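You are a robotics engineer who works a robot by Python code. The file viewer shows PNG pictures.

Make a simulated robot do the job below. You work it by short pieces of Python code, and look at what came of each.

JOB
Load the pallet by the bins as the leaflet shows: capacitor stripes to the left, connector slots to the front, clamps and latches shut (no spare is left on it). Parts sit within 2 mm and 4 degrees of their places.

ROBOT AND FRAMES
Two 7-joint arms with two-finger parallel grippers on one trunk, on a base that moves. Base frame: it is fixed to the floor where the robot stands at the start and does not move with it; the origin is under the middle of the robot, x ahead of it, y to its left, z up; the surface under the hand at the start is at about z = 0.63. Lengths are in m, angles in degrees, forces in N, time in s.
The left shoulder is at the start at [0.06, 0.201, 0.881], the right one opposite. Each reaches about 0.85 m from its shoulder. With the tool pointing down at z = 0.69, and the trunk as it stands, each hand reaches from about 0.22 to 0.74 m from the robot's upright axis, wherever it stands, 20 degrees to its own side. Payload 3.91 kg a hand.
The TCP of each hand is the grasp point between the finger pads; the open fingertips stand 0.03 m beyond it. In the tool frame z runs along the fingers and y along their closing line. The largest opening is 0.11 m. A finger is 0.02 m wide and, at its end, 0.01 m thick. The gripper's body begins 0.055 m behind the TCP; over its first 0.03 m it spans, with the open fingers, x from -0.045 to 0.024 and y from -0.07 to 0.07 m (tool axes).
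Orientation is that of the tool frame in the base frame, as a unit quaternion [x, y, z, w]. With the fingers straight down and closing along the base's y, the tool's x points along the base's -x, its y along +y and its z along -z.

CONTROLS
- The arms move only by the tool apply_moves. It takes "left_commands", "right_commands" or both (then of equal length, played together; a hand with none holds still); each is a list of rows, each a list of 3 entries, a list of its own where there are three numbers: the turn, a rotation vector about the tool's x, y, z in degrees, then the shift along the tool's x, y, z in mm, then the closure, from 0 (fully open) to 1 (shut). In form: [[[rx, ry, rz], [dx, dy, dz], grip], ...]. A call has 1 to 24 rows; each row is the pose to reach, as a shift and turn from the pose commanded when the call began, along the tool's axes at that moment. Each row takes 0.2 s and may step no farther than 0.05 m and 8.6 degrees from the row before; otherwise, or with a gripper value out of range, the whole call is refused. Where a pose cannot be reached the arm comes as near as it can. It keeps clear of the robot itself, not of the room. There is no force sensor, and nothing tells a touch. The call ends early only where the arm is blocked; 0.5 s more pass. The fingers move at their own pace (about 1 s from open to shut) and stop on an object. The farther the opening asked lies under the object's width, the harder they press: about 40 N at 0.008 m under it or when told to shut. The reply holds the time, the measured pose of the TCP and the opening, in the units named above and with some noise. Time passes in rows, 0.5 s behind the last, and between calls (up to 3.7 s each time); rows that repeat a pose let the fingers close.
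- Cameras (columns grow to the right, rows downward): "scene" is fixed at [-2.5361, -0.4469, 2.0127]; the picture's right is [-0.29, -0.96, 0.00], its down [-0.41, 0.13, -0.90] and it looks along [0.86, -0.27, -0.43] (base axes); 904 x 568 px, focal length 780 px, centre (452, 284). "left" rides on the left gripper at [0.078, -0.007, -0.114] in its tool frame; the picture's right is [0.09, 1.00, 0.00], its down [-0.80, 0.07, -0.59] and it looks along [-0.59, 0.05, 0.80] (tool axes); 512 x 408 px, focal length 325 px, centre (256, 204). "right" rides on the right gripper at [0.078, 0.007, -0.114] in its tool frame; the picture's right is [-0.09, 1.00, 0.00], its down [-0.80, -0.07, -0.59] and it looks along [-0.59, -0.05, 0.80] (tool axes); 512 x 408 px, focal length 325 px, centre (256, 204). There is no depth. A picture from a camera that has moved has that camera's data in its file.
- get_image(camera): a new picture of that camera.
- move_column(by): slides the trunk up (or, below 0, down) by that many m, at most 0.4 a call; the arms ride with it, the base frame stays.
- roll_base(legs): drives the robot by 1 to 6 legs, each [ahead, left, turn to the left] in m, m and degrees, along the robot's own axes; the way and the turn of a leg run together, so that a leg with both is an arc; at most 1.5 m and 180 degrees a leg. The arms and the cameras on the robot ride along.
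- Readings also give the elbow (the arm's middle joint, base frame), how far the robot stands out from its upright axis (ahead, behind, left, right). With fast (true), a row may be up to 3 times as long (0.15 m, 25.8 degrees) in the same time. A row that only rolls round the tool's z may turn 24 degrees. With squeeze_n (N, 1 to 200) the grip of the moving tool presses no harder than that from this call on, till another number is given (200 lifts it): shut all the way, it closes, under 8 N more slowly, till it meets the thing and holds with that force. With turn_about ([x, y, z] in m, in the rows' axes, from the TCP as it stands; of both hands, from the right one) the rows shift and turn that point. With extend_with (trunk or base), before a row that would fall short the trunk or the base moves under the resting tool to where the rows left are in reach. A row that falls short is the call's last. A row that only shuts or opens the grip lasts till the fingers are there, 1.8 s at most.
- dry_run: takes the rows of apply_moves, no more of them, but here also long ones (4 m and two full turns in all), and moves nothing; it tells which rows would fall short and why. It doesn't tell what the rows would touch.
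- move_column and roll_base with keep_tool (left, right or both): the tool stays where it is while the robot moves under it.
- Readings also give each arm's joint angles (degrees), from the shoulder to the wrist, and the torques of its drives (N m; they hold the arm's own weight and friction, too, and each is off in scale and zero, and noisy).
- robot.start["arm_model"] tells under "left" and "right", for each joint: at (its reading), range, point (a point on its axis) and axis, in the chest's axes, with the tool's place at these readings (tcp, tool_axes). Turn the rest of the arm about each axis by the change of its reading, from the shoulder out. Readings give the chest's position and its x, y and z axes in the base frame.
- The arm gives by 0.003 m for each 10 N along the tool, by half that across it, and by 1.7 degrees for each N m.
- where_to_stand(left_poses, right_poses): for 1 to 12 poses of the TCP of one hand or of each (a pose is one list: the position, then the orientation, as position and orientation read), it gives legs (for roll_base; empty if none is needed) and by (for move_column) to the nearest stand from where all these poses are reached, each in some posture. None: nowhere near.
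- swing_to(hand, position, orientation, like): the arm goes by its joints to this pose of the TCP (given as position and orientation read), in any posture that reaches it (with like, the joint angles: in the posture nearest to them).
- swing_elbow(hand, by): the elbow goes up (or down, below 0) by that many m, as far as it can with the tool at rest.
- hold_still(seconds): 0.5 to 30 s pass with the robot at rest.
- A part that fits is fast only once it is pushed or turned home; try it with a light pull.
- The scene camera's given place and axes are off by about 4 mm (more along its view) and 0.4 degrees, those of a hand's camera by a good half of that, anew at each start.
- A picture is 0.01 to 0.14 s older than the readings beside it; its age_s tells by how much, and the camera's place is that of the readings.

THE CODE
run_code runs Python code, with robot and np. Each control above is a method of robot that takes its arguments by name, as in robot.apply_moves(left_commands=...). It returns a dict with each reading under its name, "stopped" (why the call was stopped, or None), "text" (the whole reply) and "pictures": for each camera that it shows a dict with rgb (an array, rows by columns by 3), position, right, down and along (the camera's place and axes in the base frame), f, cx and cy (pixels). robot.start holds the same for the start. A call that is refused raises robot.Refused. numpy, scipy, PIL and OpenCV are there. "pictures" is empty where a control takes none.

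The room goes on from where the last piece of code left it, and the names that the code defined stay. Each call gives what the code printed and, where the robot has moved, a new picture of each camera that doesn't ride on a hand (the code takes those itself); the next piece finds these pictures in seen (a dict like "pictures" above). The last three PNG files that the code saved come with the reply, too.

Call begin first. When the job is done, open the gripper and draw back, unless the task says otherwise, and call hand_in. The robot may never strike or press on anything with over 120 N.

Request:
begin()

```text
The code runs in /workdir/runs/start0.
time: 0.0
left_position: [0.4519, 0.1509, 0.8912]
left_orientation: [0.0, 1.0, 0.0, -0.001]
left_width: 0.11
left_joint angles: [-17.2, 21.6, -0.2, 92.7, -20.0, 72.8, 24.1]
left_joint torques: [-3.74, -9.01, 2.37, -5.21, 0.06, 0.03, -0.05]
left_elbow: [0.1783, 0.2747, 1.1872]
right_position: [0.2529, -0.5364, 0.8531]
right_orientation: [-0.001, 1.0, 0.0, -0.001]
right_width: 0.1099
right_joint angles: [50.4, 1.6, -2.5, 98.7, -13.2, 64.0, -48.8]
right_joint torques: [-2.85, -11.56, 0.37, -8.16, -0.06, -0.12, -0.09]
right_elbow: [0.0652, -0.3248, 1.198]
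trunk travel left (down, up): [-0.325, 0.265]
robot x, y, heading: [0.0031, -0.0008, 0.2]
stands out: [0.501, 0.287, 0.343, 0.606]
chest position: [0.0003, -0.0013, 0.8804]
chest axes: [[1.0, 0.0, -0.0013], [0.0, 1.0, 0.0007], [0.0013, -0.0007, 1.0]]
at 0 s; pictures: scene
```

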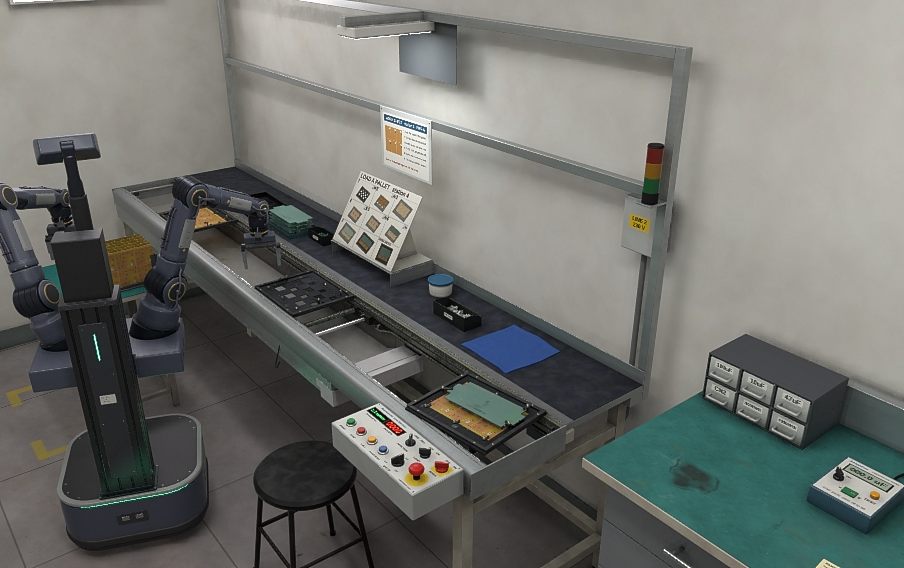

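```python
from PIL import Image
import numpy as np, os
print(robot.start.keys())
print(robot.start['arm_model'])
def save(a,name,scale=1,box=None):
    im=Image.fromarray(np.asarray(a).astype(np.uint8))
    if box: im=im.crop(box)
    if scale!=1: im=im.resize((int(im.width*scale),int(im.height*scale)),Image.LANCZOS)
    im.save(name)
s=robot.start['pictures']['scene']
print({k:v for k,v in s.items() if k!='rgb'})
save(s['rgb'],'s.png',3,(150,90,520,370))
l=robot.get_image(camera='left'); r=robot.get_image(camera='right')
print(l['text'])
save(l['pictures']['left']['rgb'],'l.png',2);save(r['pictures']['right']['rgb'],'r.png',2)
```

```text
dict_keys(['stopped', 'text', 'time', 'left_position', 'left_orientation', 'left_width', 'left_joint angles', 'left_joint torques', 'left_elbow', 'right_position', 'right_orientation', 'right_width', 'right_joint angles', 'right_joint torques', 'right_elbow', 'trunk travel left (down, up)', 'robot x, y, heading', 'stands out', 'chest position', 'chest axes', 'pictures', 'arm_model'])
{'left': {'at': [-17.25, 21.6, -0.25, 92.71, -19.98, 72.78, 24.14], 'range': [[-129.0, 129.0], [-84.0, 118.0], [-147.0, 147.0], [2.0, 152.0], [-164.0, 164.0], [-115.0, 115.0], [-172.0, 172.0]], 'point': [[0.0591, 0.1467, -0.151], [0.0589, 0.202, 0.0002], [0.0944, 0.224, 0.0925], [0.1773, 0.2753, 0.3081], [0.2644, 0.2363, 0.2788], [0.4494, 0.1532, 0.2164], [0.4495, 0.1532, 0.1464]], 'axis': [[-0.0012, 0.3435, 0.9391], [0.2969, 0.8969, -0.3277], [-0.3505, -0.2169, -0.9111], [0.2931, 0.8986, -0.3266], [-0.872, 0.3913, 0.2941], [0.4094, 0.9124, -0.0001], [-0.0018, 0.0009, 1.0]], 'slides': [False, False, False, False, False, False, False], 'tcp': [0.4498, 0.153, 0.0114], 'tool_axes': [[-1.0, 0.0004, -0.0018], [0.0004, 1.0, -0.0009], [0.0018, -0.0009, -1.0]]},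 'right': {'at': [50.4, 1.63, -2.53, 98.7, -13.19, 64.03, -48.75], 'range': [[-129.0, 129.0], [-84.0, 118.0], [-147.0, 147.0], [2.0, 152.0], [-164.0, 164.0], [-115.0, 115.0], [-172.0, 172.0]], 'point': [[0.0591, -0.1457, -0.1508], [0.0589, -0.2008, 0.0004], [0.0606, -0.2376, 0.0949], [0.0646, -0.3234, 0.3154], [0.1239, -0.3909, 0.2718], [0.2498, -0.5344, 0.1792], [0.2499, -0.5344, 0.1092]], 'axis': [[0.0012, 0.3423, -0.9396], [0.7702, 0.599, 0.2192], [0.017, -0.3628, 0.9317], [0.7976, 0.5669, 0.2062], [0.5935, -0.6762, -0.4365], [0.7519, 0.6593, 0.0009], [0.0017, -0.0006, -1.0]], 'slides': [False, False, False, False, False, False, False], 'tcp': [0.2501, -0.5345, -0.0258], 'tool_axes': [[-1.0, 0.0001, -0.0017], [0.0001, 1.0, -0.0006], [0.0017, -0.0006, -1.0]]}}
{'position': array([-2.5361, -0.4469,  2.0127]), 'right': array([-0.2945, -0.9557,  0.    ]), 'down': array([-0.4076,  0.1256, -0.9045]), 'along': array([ 0.8644, -0.2664, -0.4265]), 'f': 780.3, 'cx': 452.0, 'cy': 284.0, 'age_s': 0.075}
taken
at 0 s; pictures: s.png, l.png, r.png
```

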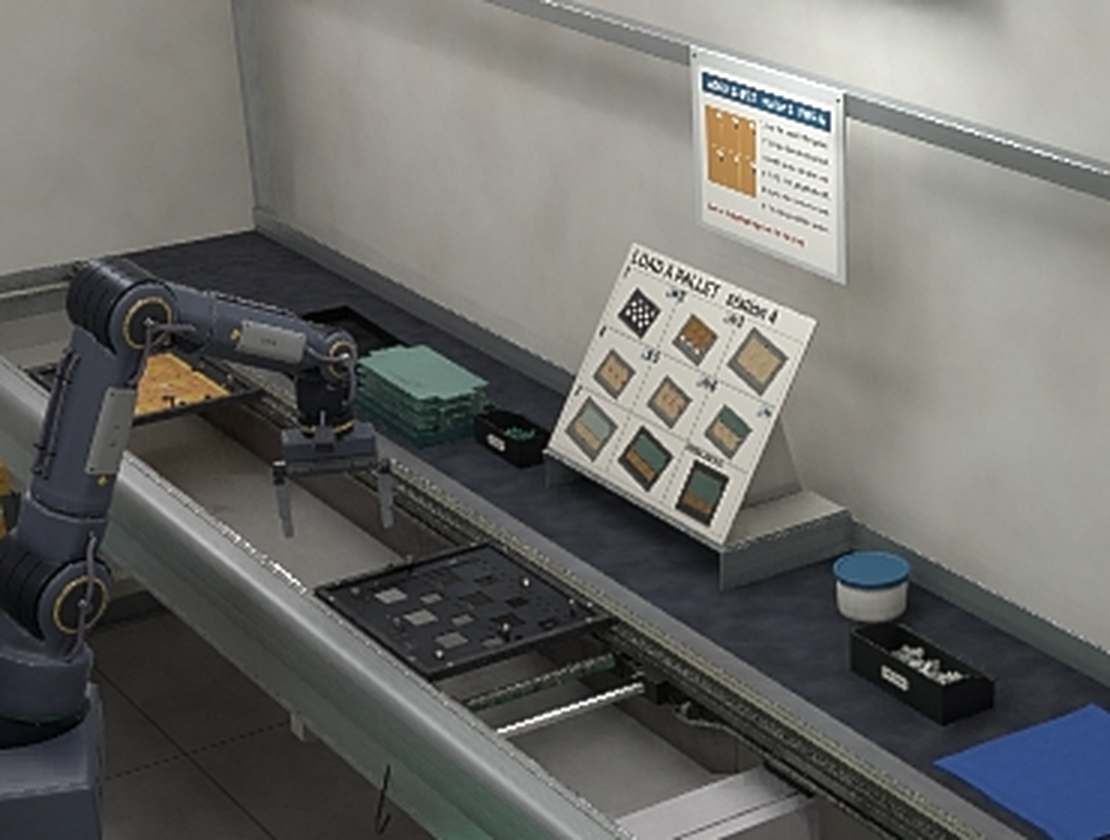

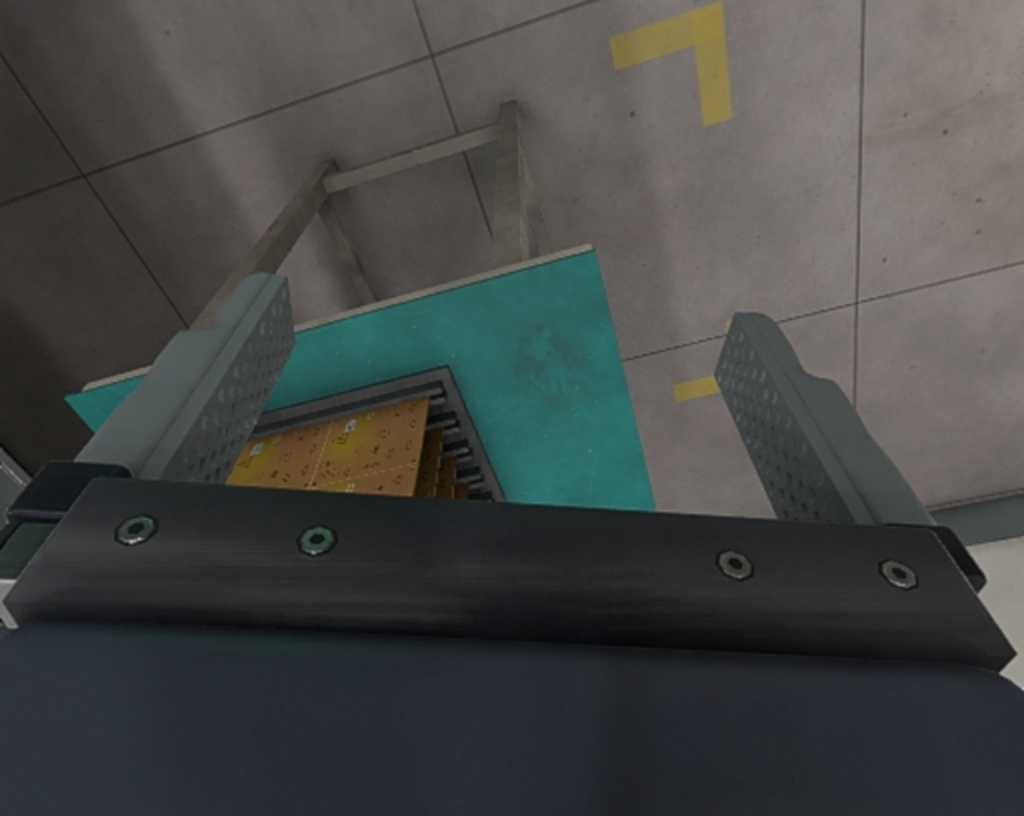

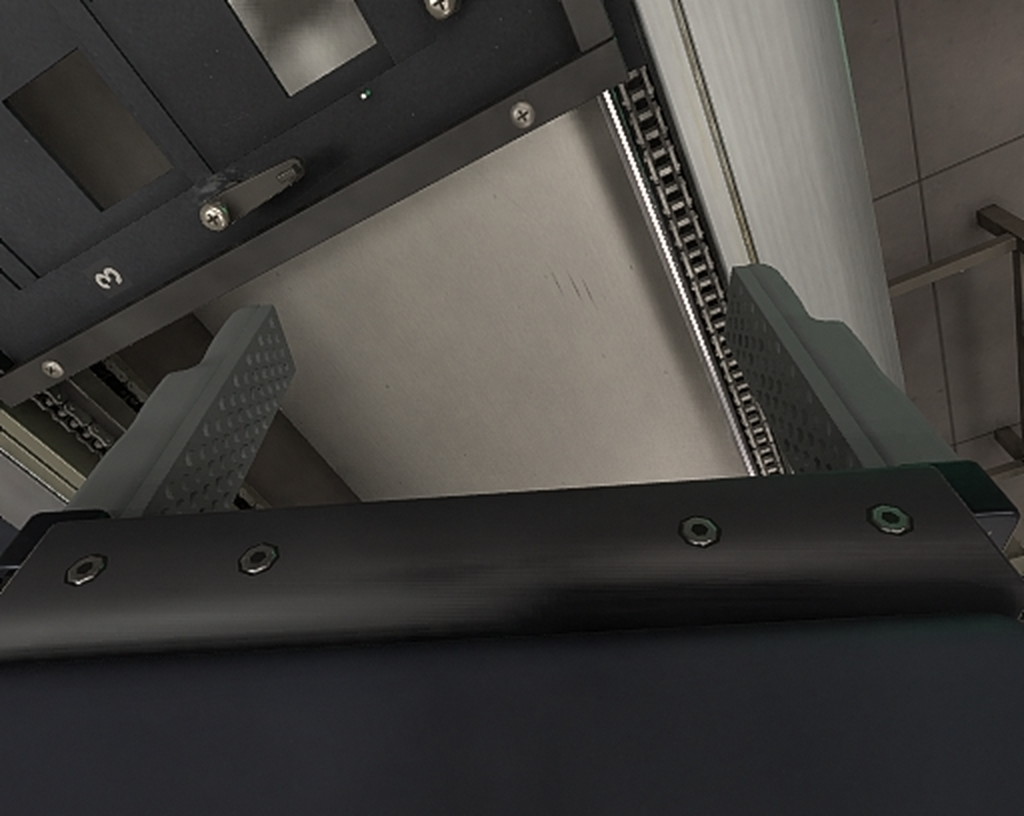

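```python
from scipy.spatial.transform import Rotation as Rot
def ray(p,u,v):
    d=np.array(p['along'])+np.array(p['right'])*(u-p['cx'])/p['f']+np.array(p['down'])*(v-p['cy'])/p['f']
    return np.array(p['position']),d/np.linalg.norm(d)
def onz(p,u,v,z):
    o,d=ray(p,u,v); return o+d*(z-o[2])/d[2]
def proj(p,X):
    d=np.array(X)-np.array(p['position']); a=d@np.array(p['along'])
    return np.array([p['cx']+p['f']*(d@np.array(p['right']))/a,p['cy']+p['f']*(d@np.array(p['down']))/a])
def tri(obs):
    A=np.zeros((3,3));b=np.zeros(3)
    for p,u,v in obs:
        o,d=ray(p,u,v);M=np.eye(3)-np.outer(d,d);A+=M;b+=M@o
    X=np.linalg.solve(A,b)
    return X,[np.round(proj(p,X)-[u,v],1) for p,u,v in obs]
np.set_printoptions(precision=4,suppress=True,linewidth=150)
S0=s; R0=r['pictures']['right']; L0=l['pictures']['left']
print({k:v for k,v in R0.items() if k!='rgb'})
for z in (0.63,0.7,0.75):
  print(z)
  for n,(u,v) in dict(pal_fl=(255,287),pal_bl=(312,271),pal_br=(355,296),pal_fr=(294,316),covers=(290,215),bin1=(320,234),leafL=(332,241),leafR=(392,272),jar=(440,290),bin2=(457,312),cloth=(510,347),pal2=(475,412),pal0=(208,217),rack=(128,260),panel=(395,450)).items():
    print(n,onz(S0,u,v,z))
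print(tri([(S0,255,287),(R0,318,5)]))
save(s['rgb'],'s.png',4,(20,150,300,370))
save(s['rgb'],'s2.png',4,(320,320,600,540))
```

```text
{'position': array([ 0.175 , -0.5288,  0.967 ]), 'right': array([ 0.0878,  0.9961, -0.0019]), 'down': array([ 0.8014, -0.0695,  0.5941]), 'along': array([ 0.5916, -0.0537, -0.8044]), 'f': 324.6, 'cx': 256.0, 'cy': 204.0, 'age_s': 0.036}
0.63
pal_fl [ 0.4777 -0.5261  0.63  ]
pal_bl [ 0.5693 -0.773   0.63  ]
pal_br [ 0.273  -0.9042  0.63  ]
pal_fr [ 0.17   -0.6489  0.63  ]
covers [ 1.3009 -0.7625  0.63  ]
bin1 [ 0.9919 -0.87    0.63  ]
leafL [ 0.8858 -0.9107  0.63  ]
leafR [ 0.4576 -1.0999  0.63  ]
jar [ 0.2257 -1.2467  0.63  ]
bin2 [ 0.0183 -1.2544  0.63  ]
cloth [-0.2951 -1.3529  0.63  ]
pal2 [-0.6387 -1.1059  0.63  ]
pal0 [ 1.3939 -0.361   0.63  ]
rack [ 0.9294 -0.0079  0.63  ]
panel [-0.7506 -0.8264  0.63  ]
0.7
pal_fl [ 0.3251 -0.5221  0.7   ]
pal_bl [ 0.4121 -0.7565  0.7   ]
pal_br [ 0.1308 -0.8811  0.7   ]
pal_fr [ 0.033  -0.6387  0.7   ]
covers [ 1.1066 -0.7465  0.7   ]
bin1 [ 0.8133 -0.8486  0.7   ]
leafL [ 0.7126 -0.8872  0.7   ]
leafR [ 0.3061 -1.0668  0.7   ]
jar [ 0.0859 -1.2062  0.7   ]
bin2 [-0.111  -1.2135  0.7   ]
cloth [-0.4086 -1.307   0.7   ]
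pal2 [-0.7348 -1.0725  0.7   ]
pal0 [ 1.195  -0.3654  0.7   ]
rack [ 0.7539 -0.0302  0.7   ]
panel [-0.841  -0.8072  0.7   ]
0.75
pal_fl [ 0.2161 -0.5192  0.75  ]
pal_bl [ 0.2998 -0.7447  0.75  ]
pal_br [ 0.0292 -0.8645  0.75  ]
pal_fr [-0.0648 -0.6314  0.75  ]
covers [ 0.9679 -0.7351  0.75  ]
bin1 [ 0.6857 -0.8333  0.75  ]
leafL [ 0.5888 -0.8705  0.75  ]
leafR [ 0.1978 -1.0432  0.75  ]
jar [-0.0139 -1.1773  0.75  ]
bin2 [-0.2034 -1.1843  0.75  ]
cloth [-0.4896 -1.2742  0.75  ]
pal2 [-0.8034 -1.0487  0.75  ]
pal0 [ 1.0528 -0.3685  0.75  ]
rack [ 0.6286 -0.046   0.75  ]
panel [-0.9056 -0.7935  0.75  ]
(array([ 0.1943, -0.5082,  0.7622]), [array([-2.9, -0.2]), array([-20. ,  -0.7])])
at 0 s; pictures: s.png, s2.png
```

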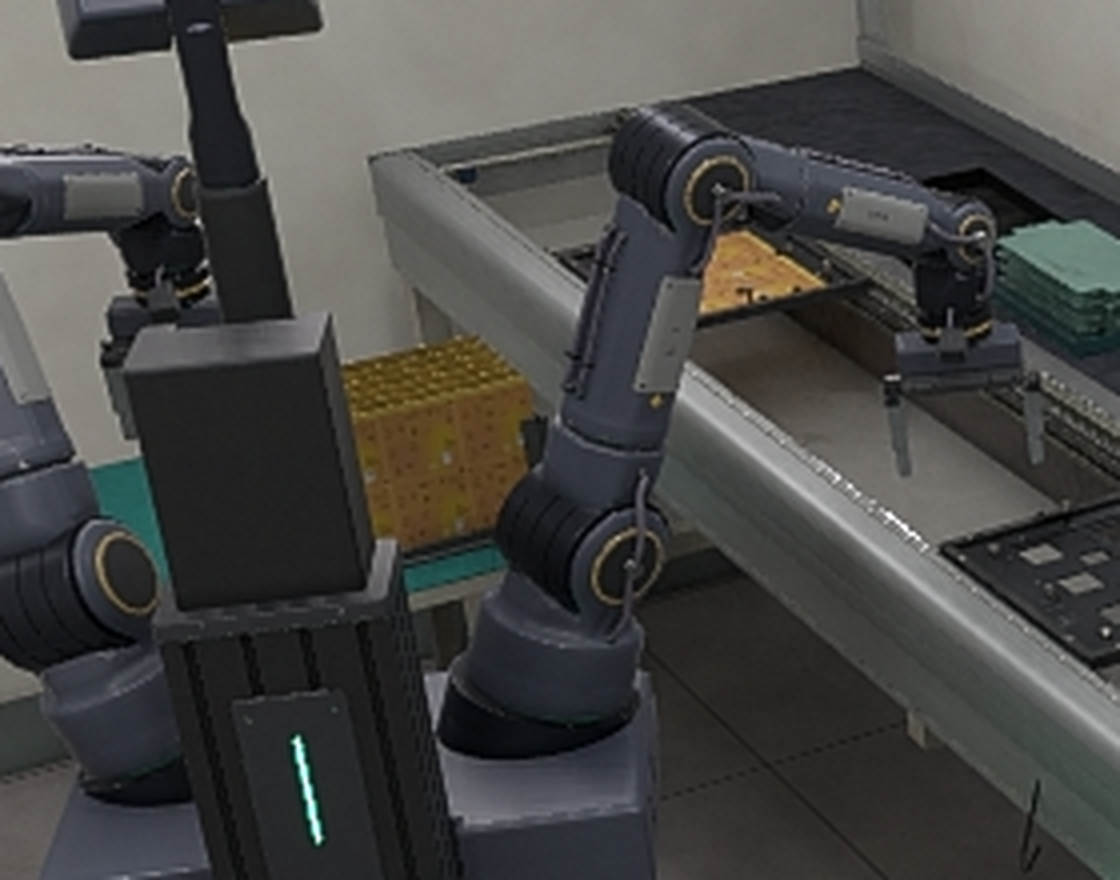

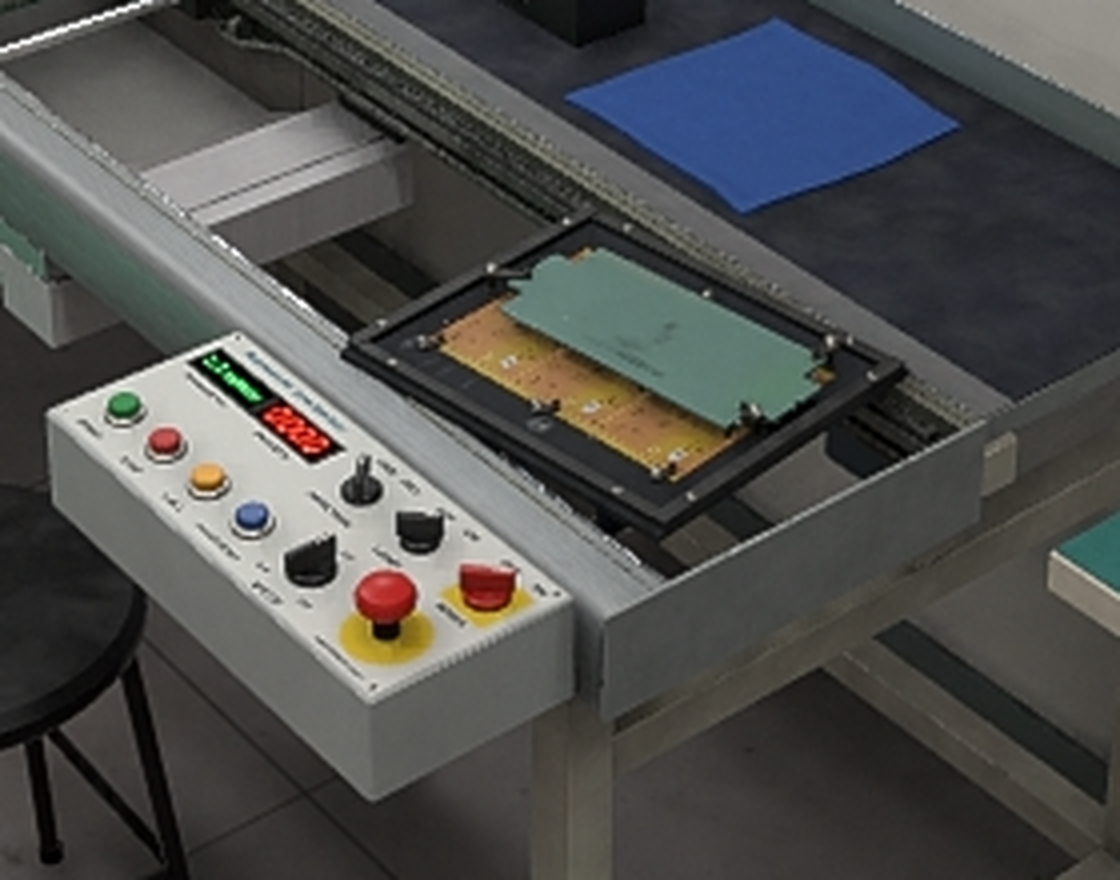

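```python
from scipy.spatial.transform import Slerp
import time, pickle
ST={'r':r}
def upd(res):
    if 'left_position' in res: ST['r']=res
    return res
print(r.keys())
ST['r']=robot.start
def pose(h):
    x=ST['r']; return np.array(x[h+'_position']),Rot.from_quat(x[h+'_orientation'])
GR={'left':0.0,'right':0.0}
def RT(yaw,pitch=0,roll=0):
    # yaw: heading of tool -x (camera looks that way); pitch>0 tips fingers toward that heading; roll about the heading axis
    return Rot.from_euler('z',yaw,degrees=True)*Rot.from_euler('x',roll,degrees=True)*Rot.from_euler('y',-pitch,degrees=True)*Rot.from_quat([0,1,0,0])
def rows_for(p0,R0_,way,g,step=0.035,astep=7.0):
    rows=[];pp,Rp=p0,R0_
    for p,R in way:
        p=np.array(p,float)
        d=np.linalg.norm(p-pp);dr=(Rp.inv()*R).as_rotvec();a=np.degrees(np.linalg.norm(dr))
        n=max(1,int(np.ceil(max(d/step,a/astep))))
        for i in range(1,n+1):
            rows.append((pp+(p-pp)*i/n,Rp*Rot.from_rotvec(dr*i/n)))
        pp,Rp=p,R
    return rows
def rel(p0,R0_,p,R,g):
    return [[float(x) for x in (R0_.inv()*R).as_rotvec(degrees=True)],[float(x) for x in R0_.inv().apply(p-p0)*1000],float(g)]
CMD={}
def sync(h=None):
    for k in ([h] if h else ['left','right']): CMD[k]=pose(k)
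sync()
def path(h,way,g=None,step=0.035,astep=7.0,verbose=True,**kw):
    if g is None: g=GR[h]
    GR[h]=g
    p0,R0_=CMD[h]
    rows=rows_for(p0,R0_,way,g,step,astep)
    while rows:
        ch,rows=rows[:24],rows[24:]
        res=upd(robot.apply_moves(**{h+'_commands':[rel(p0,R0_,p,R,g) for p,R in ch]},**kw))
        p0,R0_=ch[-1]; CMD[h]=(p0,R0_)
        pm,Rm=pose(h)
        if res['stopped'] or np.linalg.norm(pm-p0)>0.01:
            print('STOP',res['stopped'],res['text'][:600]); sync(h); return res
    if verbose:
        print(h,'at',pm,'err mm',np.round((pm-p0)*1000,1),'rot',np.round((Rm*R0_.inv()).as_rotvec(degrees=True),2),'w',res[h+'_width'],'q',res[h+'_joint angles'])
    return res
def go(h,p=None,R=None,**kw):
    if p is None: p=CMD[h][0]
    if R is None: R=CMD[h][1]
    return path(h,[(np.array(p,float),R)],**kw)
def dry(h,way):
    p0,R0_=CMD[h]
    res=robot.dry_run(**{h+'_commands':[rel(p0,R0_,np.array(p),R,GR[h]) for p,R in way]})
    print(res['text']);return res
PICS={}
def pic(h,name=None,scale=2,box=None,rot=False):
    res=robot.get_image(camera=h); p=res['pictures'][h]
    if name:
        PICS[name]=p
        a=p['rgb']
        save(a,name+'.png',scale,box)
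        if rot: Image.open(name+'.png').rotate(180).save(name+'.png')
    return p
dry('right',[((0.25,-0.536,1.05),RT(0)),((0.15,-0.55,1.05),RT(-69)),((0.27,-0.66,1.08),RT(-69,40))])
```

```text
dict_keys(['stopped', 'text', 'taken', 'pictures'])
every row is in reach
at 0 s; pictures: scene
```

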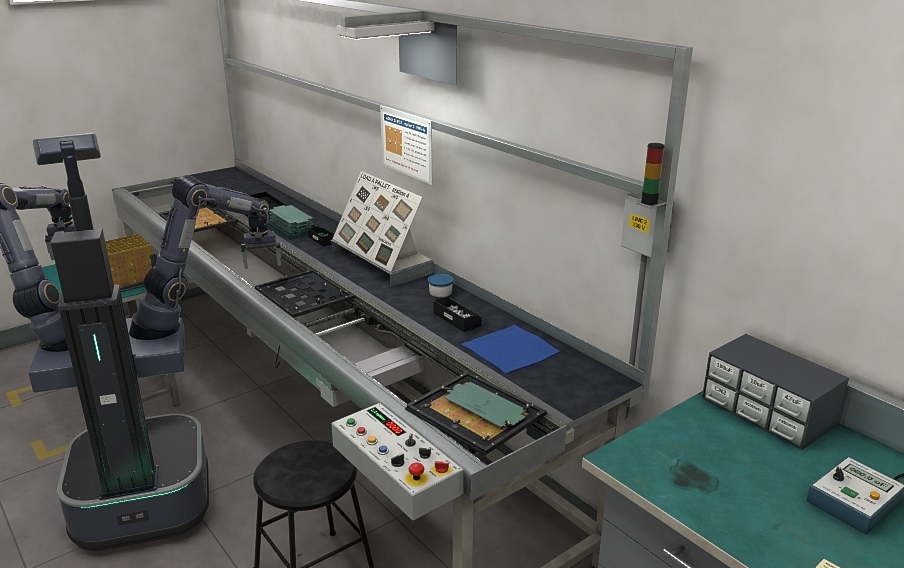

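```python
path('right',[((0.25,-0.536,1.0),RT(0)),((0.06,-0.58,1.0),RT(-69))])
pic('right','a1',rot=True)
go('right',(0.25,-0.66,1.05),RT(-69,40))
pic('right','a2',rot=True)
```

```text
right at [ 0.059  -0.579   0.9999] err mm [-1.   1.  -0.1] rot [ 0.22 -0.29 -0.06] w 0.1099 q [63.6, -9.8, -21.1, 80.1, -4.8, 89.1, -16.9]
right at [ 0.2477 -0.6596  1.0514] err mm [-2.3  0.4  1.4] rot [ 0.02 -0.23 -0.19] w 0.1099 q [58.6, -9.3, 2.5, 82.7, -20.1, 50.6, 15.2]
at 6 s; pictures: scene, a1.png, a2.png
```

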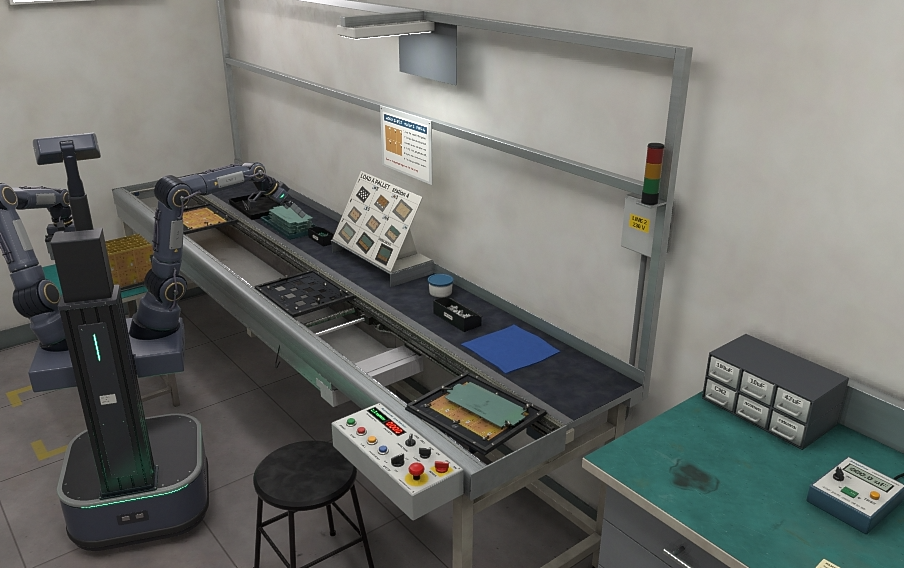

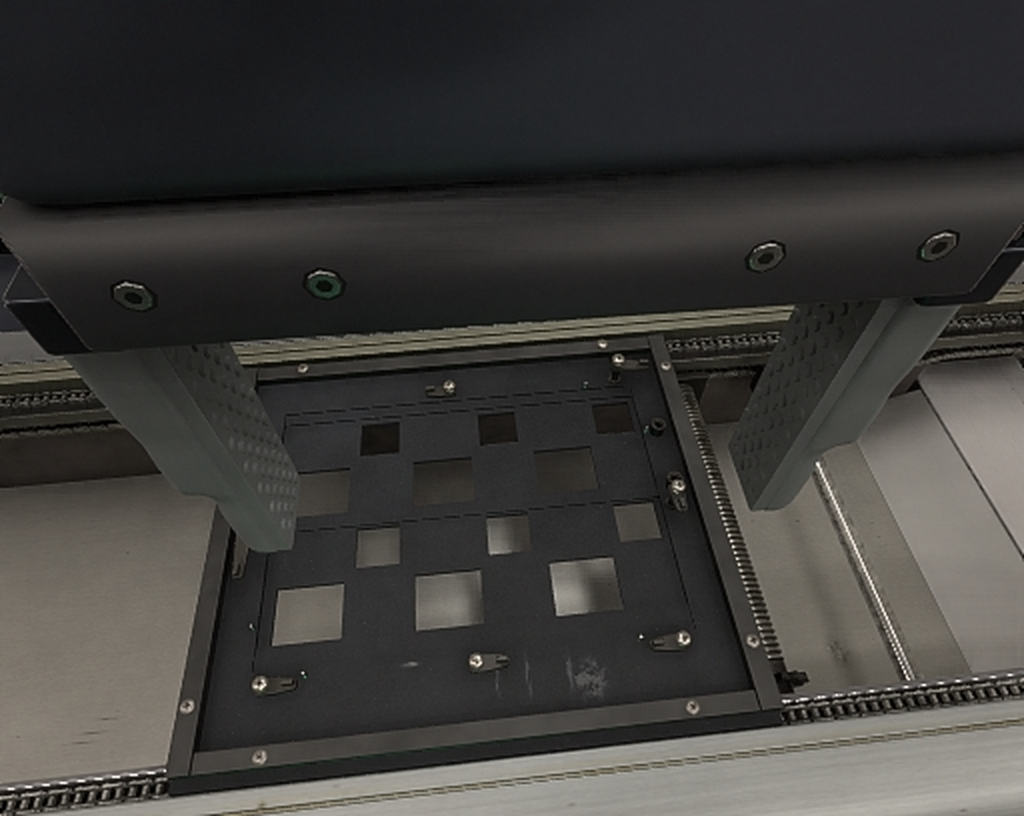

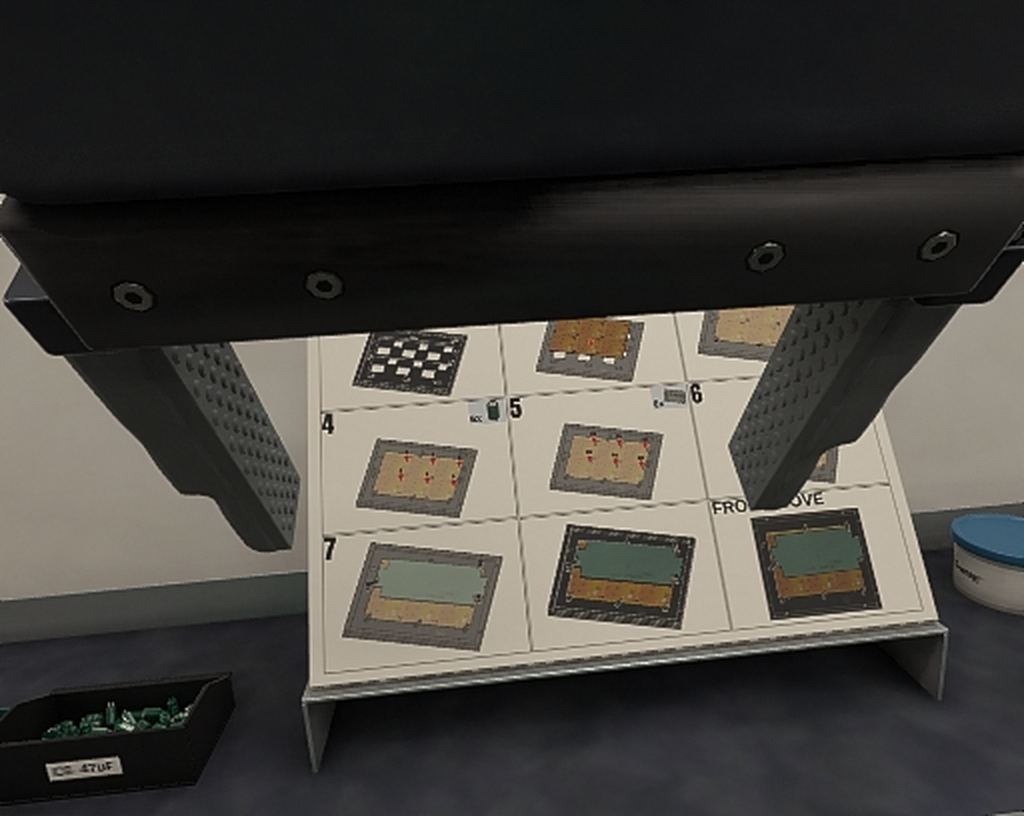

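```python
def U(name,x,y,scale=2):  # rotated, scaled picture coords -> obs
    return (PICS[name],512-x/scale-0.5,408-y/scale-0.5)
print(tri([U('a2',308,690),(S0,332,241)]))
print(tri([U('a2',940,625),(S0,391,271)]))
PICS['R0']=R0
print('screw',tri([U('a1',187,707),(R0,522/2-.5,114/2-.5)]))
print('clamp',tri([U('a1',260,684),(R0,441/2-.5,2/2-.5)]))
print('fl',tri([U('a1',168,778),(S0,255,287)]))
print('fr',tri([U('a1',780,709),(S0,294,316)]))
print('br',tri([U('a1',662,335),(S0,355,296)]))
```

```text
(array([ 0.4702, -0.8557,  0.8005]), [array([-0.1, -2.1]), array([ 0.3, -0.6])])
(array([ 0.0544, -1.0062,  0.817 ]), [array([1.2, 3.1]), array([-0.5,  1. ])])
screw (array([ 0.2203, -0.5297,  0.755 ]), [array([-0.5,  0.7]), array([1.2, 0.1])])
clamp (array([ 0.1893, -0.5498,  0.7562]), [array([-0.3,  0.6]), array([ 1.2, -0.1])])
fl (array([ 0.212 , -0.5087,  0.7525]), [array([-6.6, 11.3]), array([-2.8,  0.2])])
fr (array([-0.0736, -0.6218,  0.7517]), [array([-0.5,  9.6]), array([-2.5,  1. ])])
br (array([ 0.0226, -0.8614,  0.7508]), [array([-0. ,  2.1]), array([-0.5,  0.6])])
at 6 s; pictures: none, as the robot has not moved
```

```python
path('left',[((0.45,0.15,1.02),RT(0)),((0.48,0.0,1.02),RT(10))])
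pic('left','b1',rot=True)
go('left',(0.55,-0.08,1.02),RT(15))
pic('left','b2',rot=True)
```

```text
left at [ 0.4798 -0.0003  1.0196] err mm [-0.2 -0.3 -0.4] rot [0.23 0.02 0.21] w 0.11 q [-34.9, 37.6, 2.6, 55.0, -17.9, 99.5, 46.2]
STOP None time: 10.7
left_position: [0.537, -0.0659, 1.0202]
left_orientation: [-0.122, 0.993, 0.001, 0.002]
left_width: 0.11
left_joint angles: [-39.7, 62.2, -14.9, 14.2, -4.4, 114.9, 43.8]
left_joint torques: [-5.63, -16.29, 0.05, -5.06, 0.06, -0.03, -0.02]
left_elbow: [0.291, 0.0769, 1.0955]
left hand out of reach, approached as far as the arm can: row 4 (row 4: joint 6 at its end (1 is at the shoulder); short by 0.018 m and 1.0 degrees)
right_position: [0.2478, -0.66, 1.0513]
right_orientation: [0.534, 0.773, -0.192, 0.283]
right_width: 0.1099
right_joint angles: [58.6, -9.3, 2.6, 82.7, -20.0, 50.7,
at 11 s; pictures: scene, b1.png, b2.png
```

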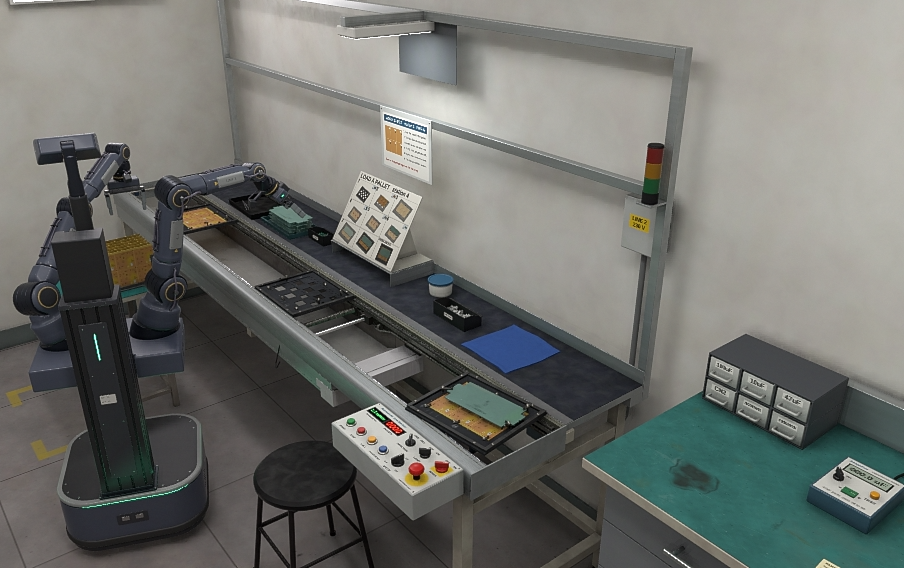

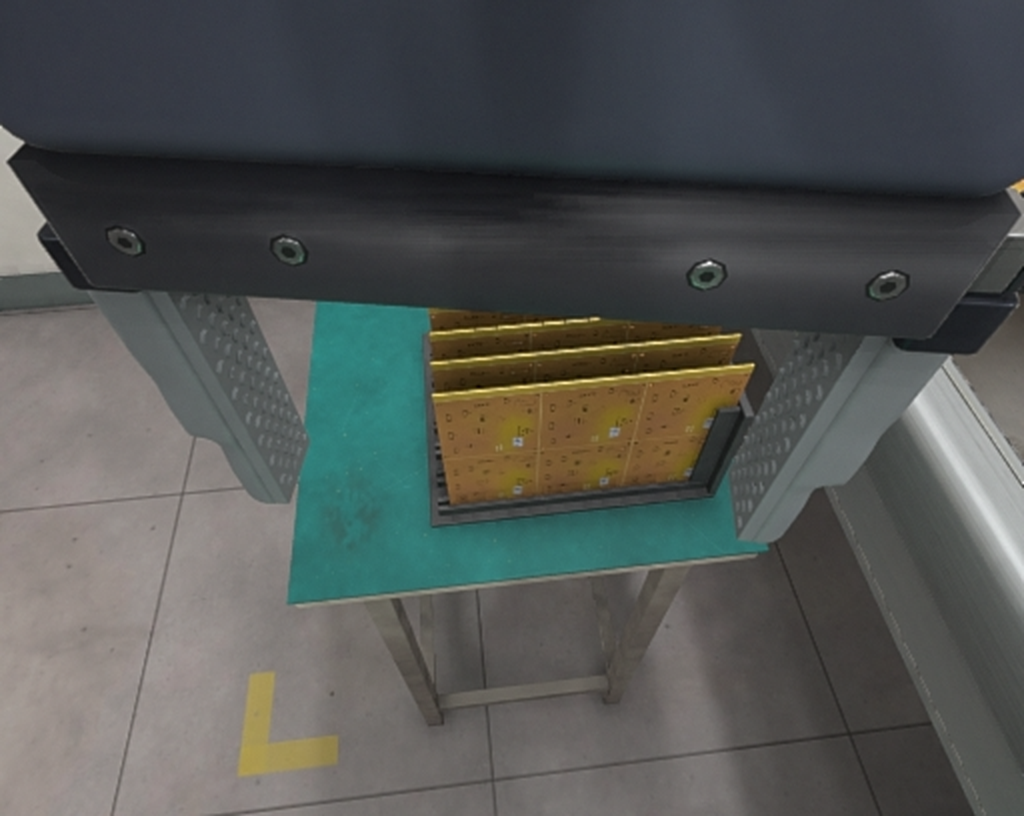

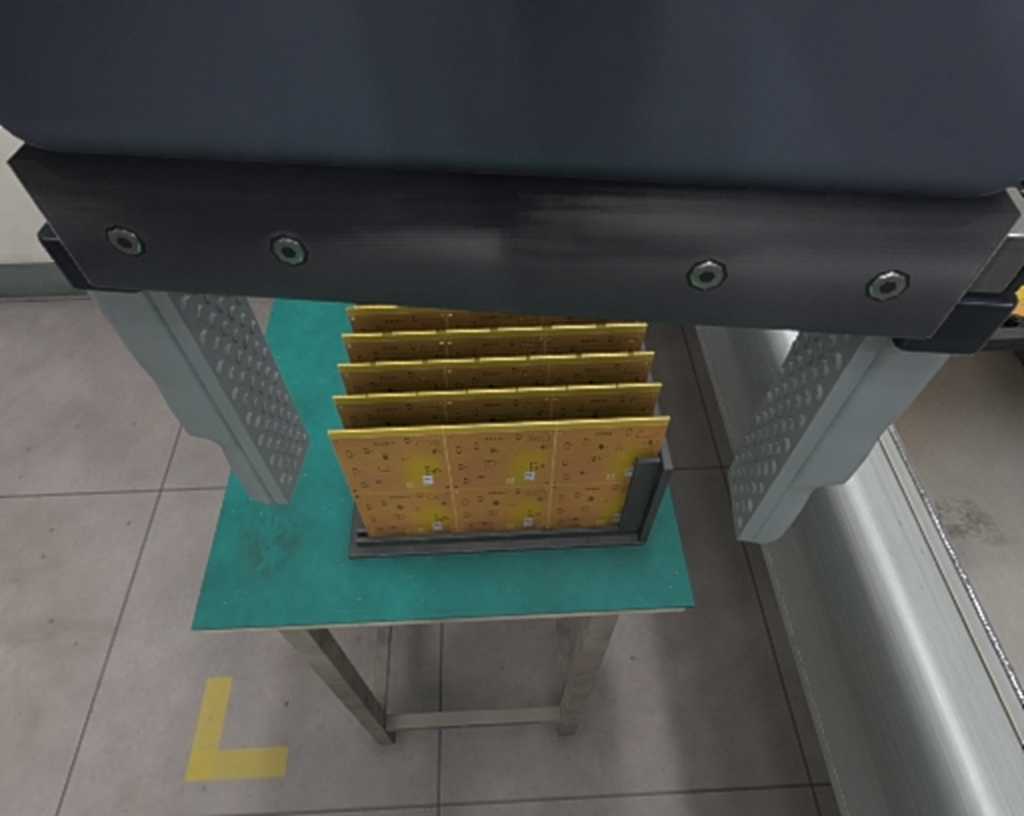

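```python
print('TL',tri([U('b1',432,394),U('b2',329,431)]))
print('TR',tri([U('b1',754,365),U('b2',669,418)]))
print('BL',tri([U('b1',450,504),U('b2',368,536)]))
print('TL2',tri([U('b1',430,363),U('b2',333,396)]))
print('tabL',tri([U('b1',288,603),U('b2',192,629)]))
print('tabR',tri([U('b1',768,550),U('b2',694,605)]))
go('left',(0.36,0.22,1.0),RT(0))
path('right',[((0.2,-0.55,1.05),RT(-60,0)),((0.36,-0.22,1.0),RT(0))])
res=upd(robot.move_column(by=0.15)); print(res['text'])
```

```text
TL (array([0.6658, 0.113 , 0.7598]), [array([0. , 0.1]), array([-0. , -0.1])])
TR (array([ 0.7532, -0.1104,  0.7614]), [array([0.1, 0.3]), array([-0.1, -0.4])])
BL (array([0.6607, 0.1109, 0.6024]), [array([0.1, 0.2]), array([-0.1, -0.3])])
TL2 (array([0.6934, 0.1244, 0.7605]), [array([0.2, 0.5]), array([-0.2, -0.5])])
tabL (array([0.5421, 0.2193, 0.5851]), [array([0. , 0.2]), array([-0. , -0.2])])
tabR (array([ 0.7031, -0.178 ,  0.5787]), [array([0.2, 0.4]), array([-0.2, -0.4])])
left at [0.3606 0.2185 0.9982] err mm [ 0.6 -1.5 -1.8] rot [-0.46 -0.23  0.11] w 0.11 q [-41.2, 0.2, -24.0, 95.1, -18.7, 90.5, 18.1]
right at [ 0.3586 -0.2205  1.0024] err mm [-1.4 -0.5  2.4] rot [0.23 0.11 0.  ] w 0.1099 q [28.6, 0.4, 46.5, 94.3, -19.2, 91.7, 18.5]
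time: 20.6
left_position: [0.3604, 0.2192, 1.1484]
left_orientation: [-0.001, 1.0, -0.004, 0.001]
left_width: 0.11
left_joint angles: [-41.8, 0.2, -24.6, 94.9, -18.7, 90.8, 18.1]
left_joint torques: [-2.64, -1.39, 2.6, -5.82, 0.12, 0.08, 0.01]
left_elbow: [0.0632, 0.3176, 1.3485]
right_position: [0.3589, -0.2195, 1.1505]
right_orientation: [0.0, 1.0, 0.002, -0.001]
right_width: 0.1099
right_joint angles: [29.1, 0.4, 46.9, 94.2, -19.2, 91.7, 18.4]
right_joint torques: [-4.3, -7.93, 1.07, -9.21, 0.0, 0.0, -0.1]
right_elbow: [0.0638, -0.3202, 1.3481]
trunk travel left (down, up): [-0.475, 0.115]
robot x, y, heading: [0.0031, -0.0008, 0.2]
stands out: [0.407, 0.287, 0.387, 0.39]
chest position: [0.0016, -0.0008, 1.0296]
chest axes: [[1.0, 0.0, -0.0011], [0.0, 1.0, 0.0], [0.0011, 0.0, 1.0]]
at 21 s; pictures: scene
```

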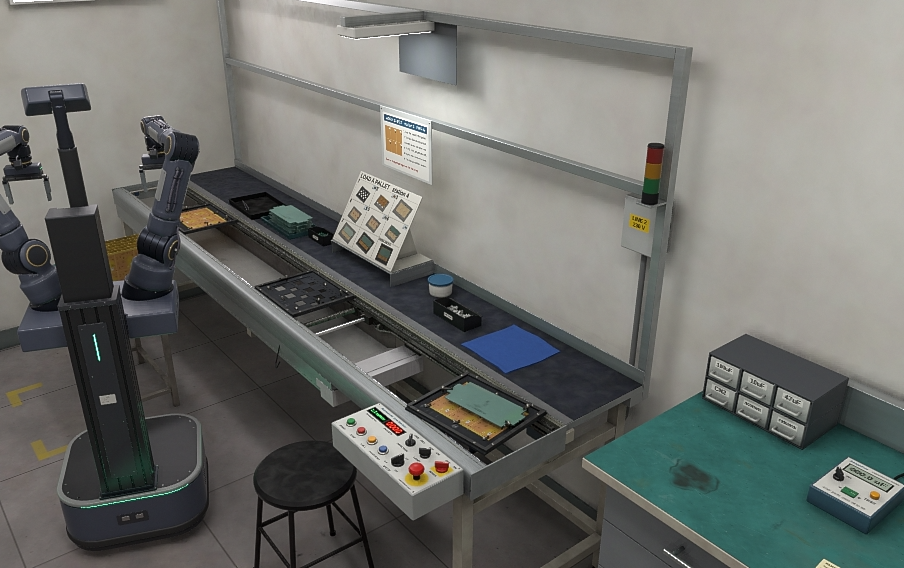

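```python
TH=21.4
RW=Rot.from_euler('z',180+TH,degrees=True)   # W->base ; W: X right, Y back (operator view)
def B(x,y=None,z=None):
    return RW.apply(np.array(x if y is None else [x,y,z],float))
def W(p): return RW.inv().apply(np.array(p,float))
def RTW(yaw=0,pitch=0,roll=0): return RT(TH-90+yaw,pitch,roll)   # yaw 0: camera looks to the back of the bench
print('stool',W(onz(S0,303,473,0.48)),W(onz(S0,303,473,0.55)), 'legs',W(onz(S0,256,567,0.0)))
print('front edge',W(onz(S0,300,352,0.74)),W(onz(S0,215,288,0.70)))
print('panel',W(onz(S0,332,422,0.76)))
res=upd(robot.roll_base(legs=[[0,0,-68.8]])); sync(); print(res['text'])
```

```text
stool [0.7539 0.3209 0.48  ] [0.8347 0.283  0.55  ] legs [0.5423 0.2124 0.    ]
front edge [0.5098 0.4676 0.74  ] [-0.201   0.4786  0.7   ]
panel [0.9343 0.3369 0.76  ]
time: 23.9
left_position: [0.3337, -0.256, 1.1491]
left_orientation: [0.563, 0.826, -0.004, -0.002]
left_width: 0.11
left_joint angles: [-41.8, 0.2, -24.5, 94.8, -18.7, 90.9, 18.1]
left_joint torques: [-2.41, -1.74, 1.96, -5.3, 0.09, -0.03, -0.03]
left_elbow: [0.3172, 0.0604, 1.3475]
right_position: [-0.0753, -0.4138, 1.151]
right_orientation: [0.566, 0.824, 0.001, 0.001]
right_width: 0.1099
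right_joint angles: [29.0, 0.4, 46.9, 94.2, -19.1, 91.8, 18.4]
right_joint torques: [-4.05, -6.94, 1.13, -8.92, -0.08, -0.04, -0.04]
right_elbow: [-0.2728, -0.1728, 1.3473]
trunk travel left (down, up): [-0.474, 0.116]
robot x, y, heading: [-0.0021, -0.004, -68.8]
stands out: [0.407, 0.287, 0.387, 0.39]
chest position: [-0.0, -0.0007, 1.0301]
chest axes: [[0.3614, -0.9324, -0.001], [0.9324, 0.3614, 0.0001], [0.0003, -0.001, 1.0]]
at 24 s; pictures: scene
```

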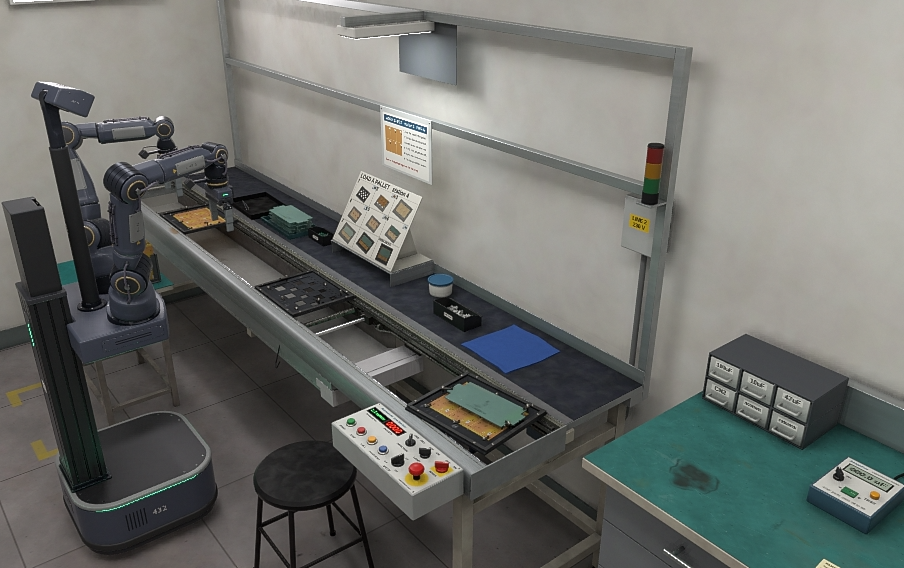

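```python
res=upd(robot.roll_base(legs=[[0.15,0,0]])); sync(); print(res['stopped'],res['robot x, y, heading'])
def camW(h):  # camera offset/axes in tool frame
    return np.array([0.078,0.007 if h=='right' else -0.007,-0.114])
def look(h,target,dist,R,ang=20):
    # put TCP so that target lies dist from camera, ang degrees off the tool z toward -x
    d=R.apply([-np.sin(np.radians(ang)),0,np.cos(np.radians(ang))])
    return np.array(target)-d*dist-R.apply(camW(h))
Rv=RTW(0,45)
p=look('right',B(0.096,1.04,0.96),0.42,Rv,22); print(W(p))
path('right',[(B(0.18,0.6,1.1),RTW(0,20)),(p,Rv)])
pic('right','a3',rot=True)
```

```text
None [0.0531, -0.1422, -68.8]
[0.103  0.7892 1.0987]
right at [ 0.194  -0.7708  1.1008] err mm [2.  1.5 2.1] rot [ 0.19 -0.07  0.07] w 0.1099 q [2.2, 35.6, 37.3, 81.6, -73.9, 51.7, 55.6]
at 28 s; pictures: scene, a3.png
```

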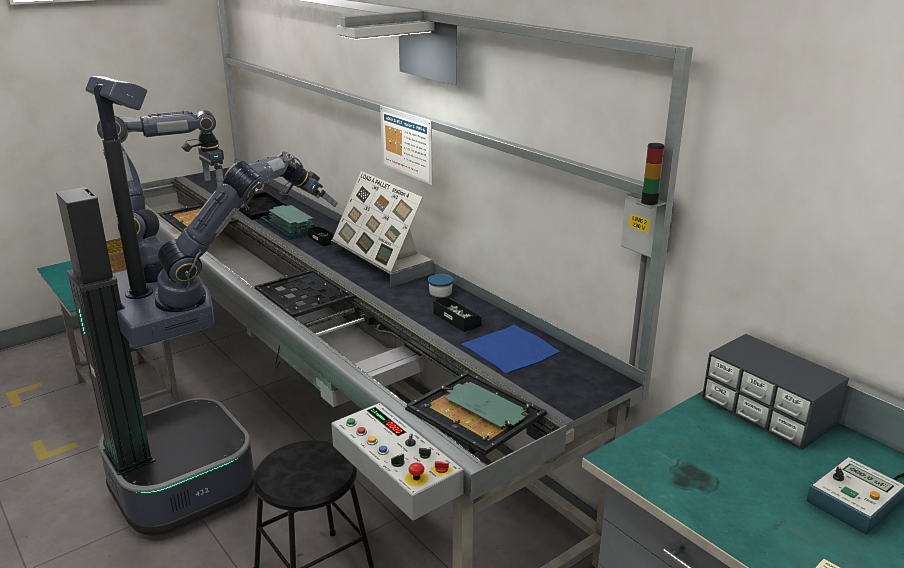

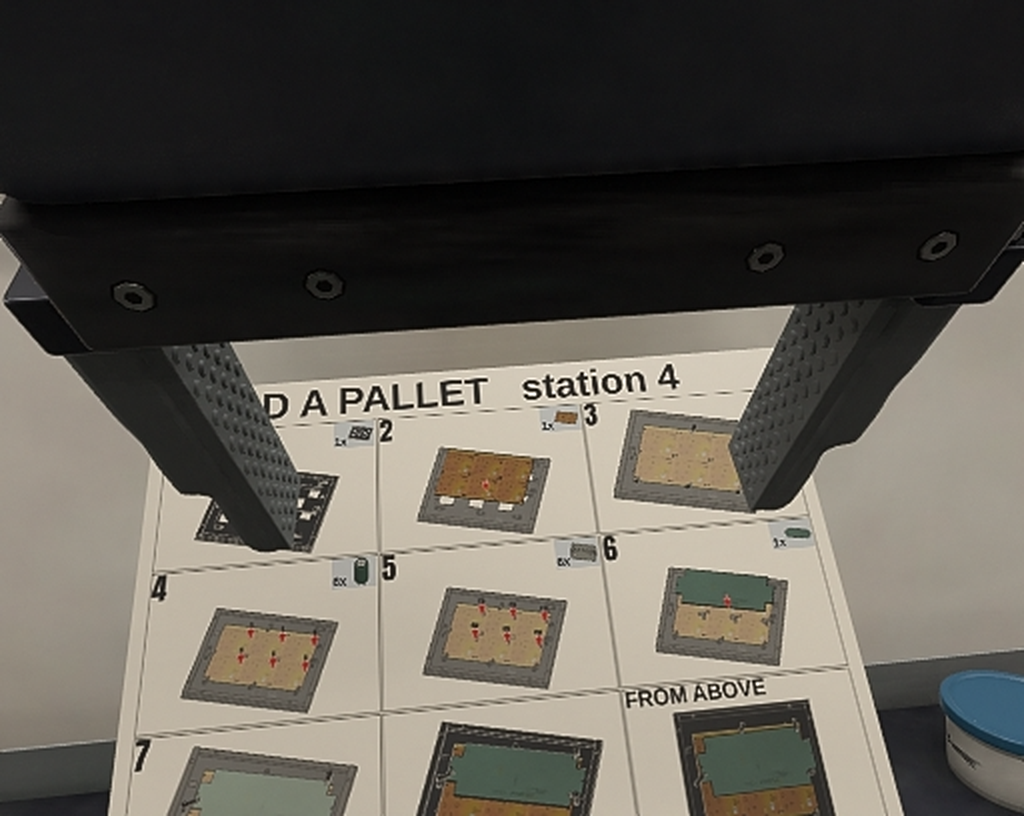

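```python
import cv2
for a,b in [((506,396),(381,552)),((687,381),(600,532)),((519,518),(382,714)),((710,499),(621,689)),((321,411),(152,573)),((323,534),(135,739))]:
    X,e=tri([U('a2',*a),U('a3',*b)]); print(W(X),e)
print(W([0.4702,-0.8557,0.8005]),W([0.0544,-1.0062,0.817]))
```

```text
[0.027  1.0407 0.9833] [array([0.3, 0.4]), array([-0.3, -0.5])]
[0.1644 1.0413 0.984 ] [array([0.4, 0.5]), array([-0.5, -0.5])]
[0.0275 0.99   0.9075] [array([0.5, 0.5]), array([-0.5, -0.7])]
[0.1629 0.9893 0.9092] [array([0.6, 0.5]), array([-0.6, -0.6])]
[-0.1067  1.0315  0.9852] [array([0.4, 0.7]), array([-0.5, -0.8])]
[-0.1054  0.9861  0.9098] [array([0.2, 0.3]), array([-0.2, -0.3])]
[-0.1256  0.9683  0.8005] [0.3165 0.9567 0.817 ]
at 28 s; pictures: none, as the robot has not moved
```

```python
sc=seen['scene']
a=np.clip((sc['rgb']/255.)**0.6*255,0,255)
save(a,'s.png',3,(130,280,520,568))
a=np.clip((S0['rgb']/255.)**0.6*255,0,255)
save(a,'s2.png',3,(130,250,520,568))
for X in (-0.3,0,0.3):
  for Y in (0.45,0.55,0.65): print(X,Y,proj(S0,B(X,Y,0)))
```

```text
-0.3 0.45 [220.3034 427.1465]
-0.3 0.55 [241.7589 418.8091]
-0.3 0.65 [262.5255 410.7394]
0 0.45 [250.642  461.2099]
0 0.55 [272.9753 451.7344]
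0 0.65 [294.5454 442.5827]
0.3 0.45 [285.3134 500.1381]
0.3 0.55 [308.5669 489.2745]
0.3 0.65 [330.9711 478.8077]
at 28 s; pictures: s.png, s2.png
```

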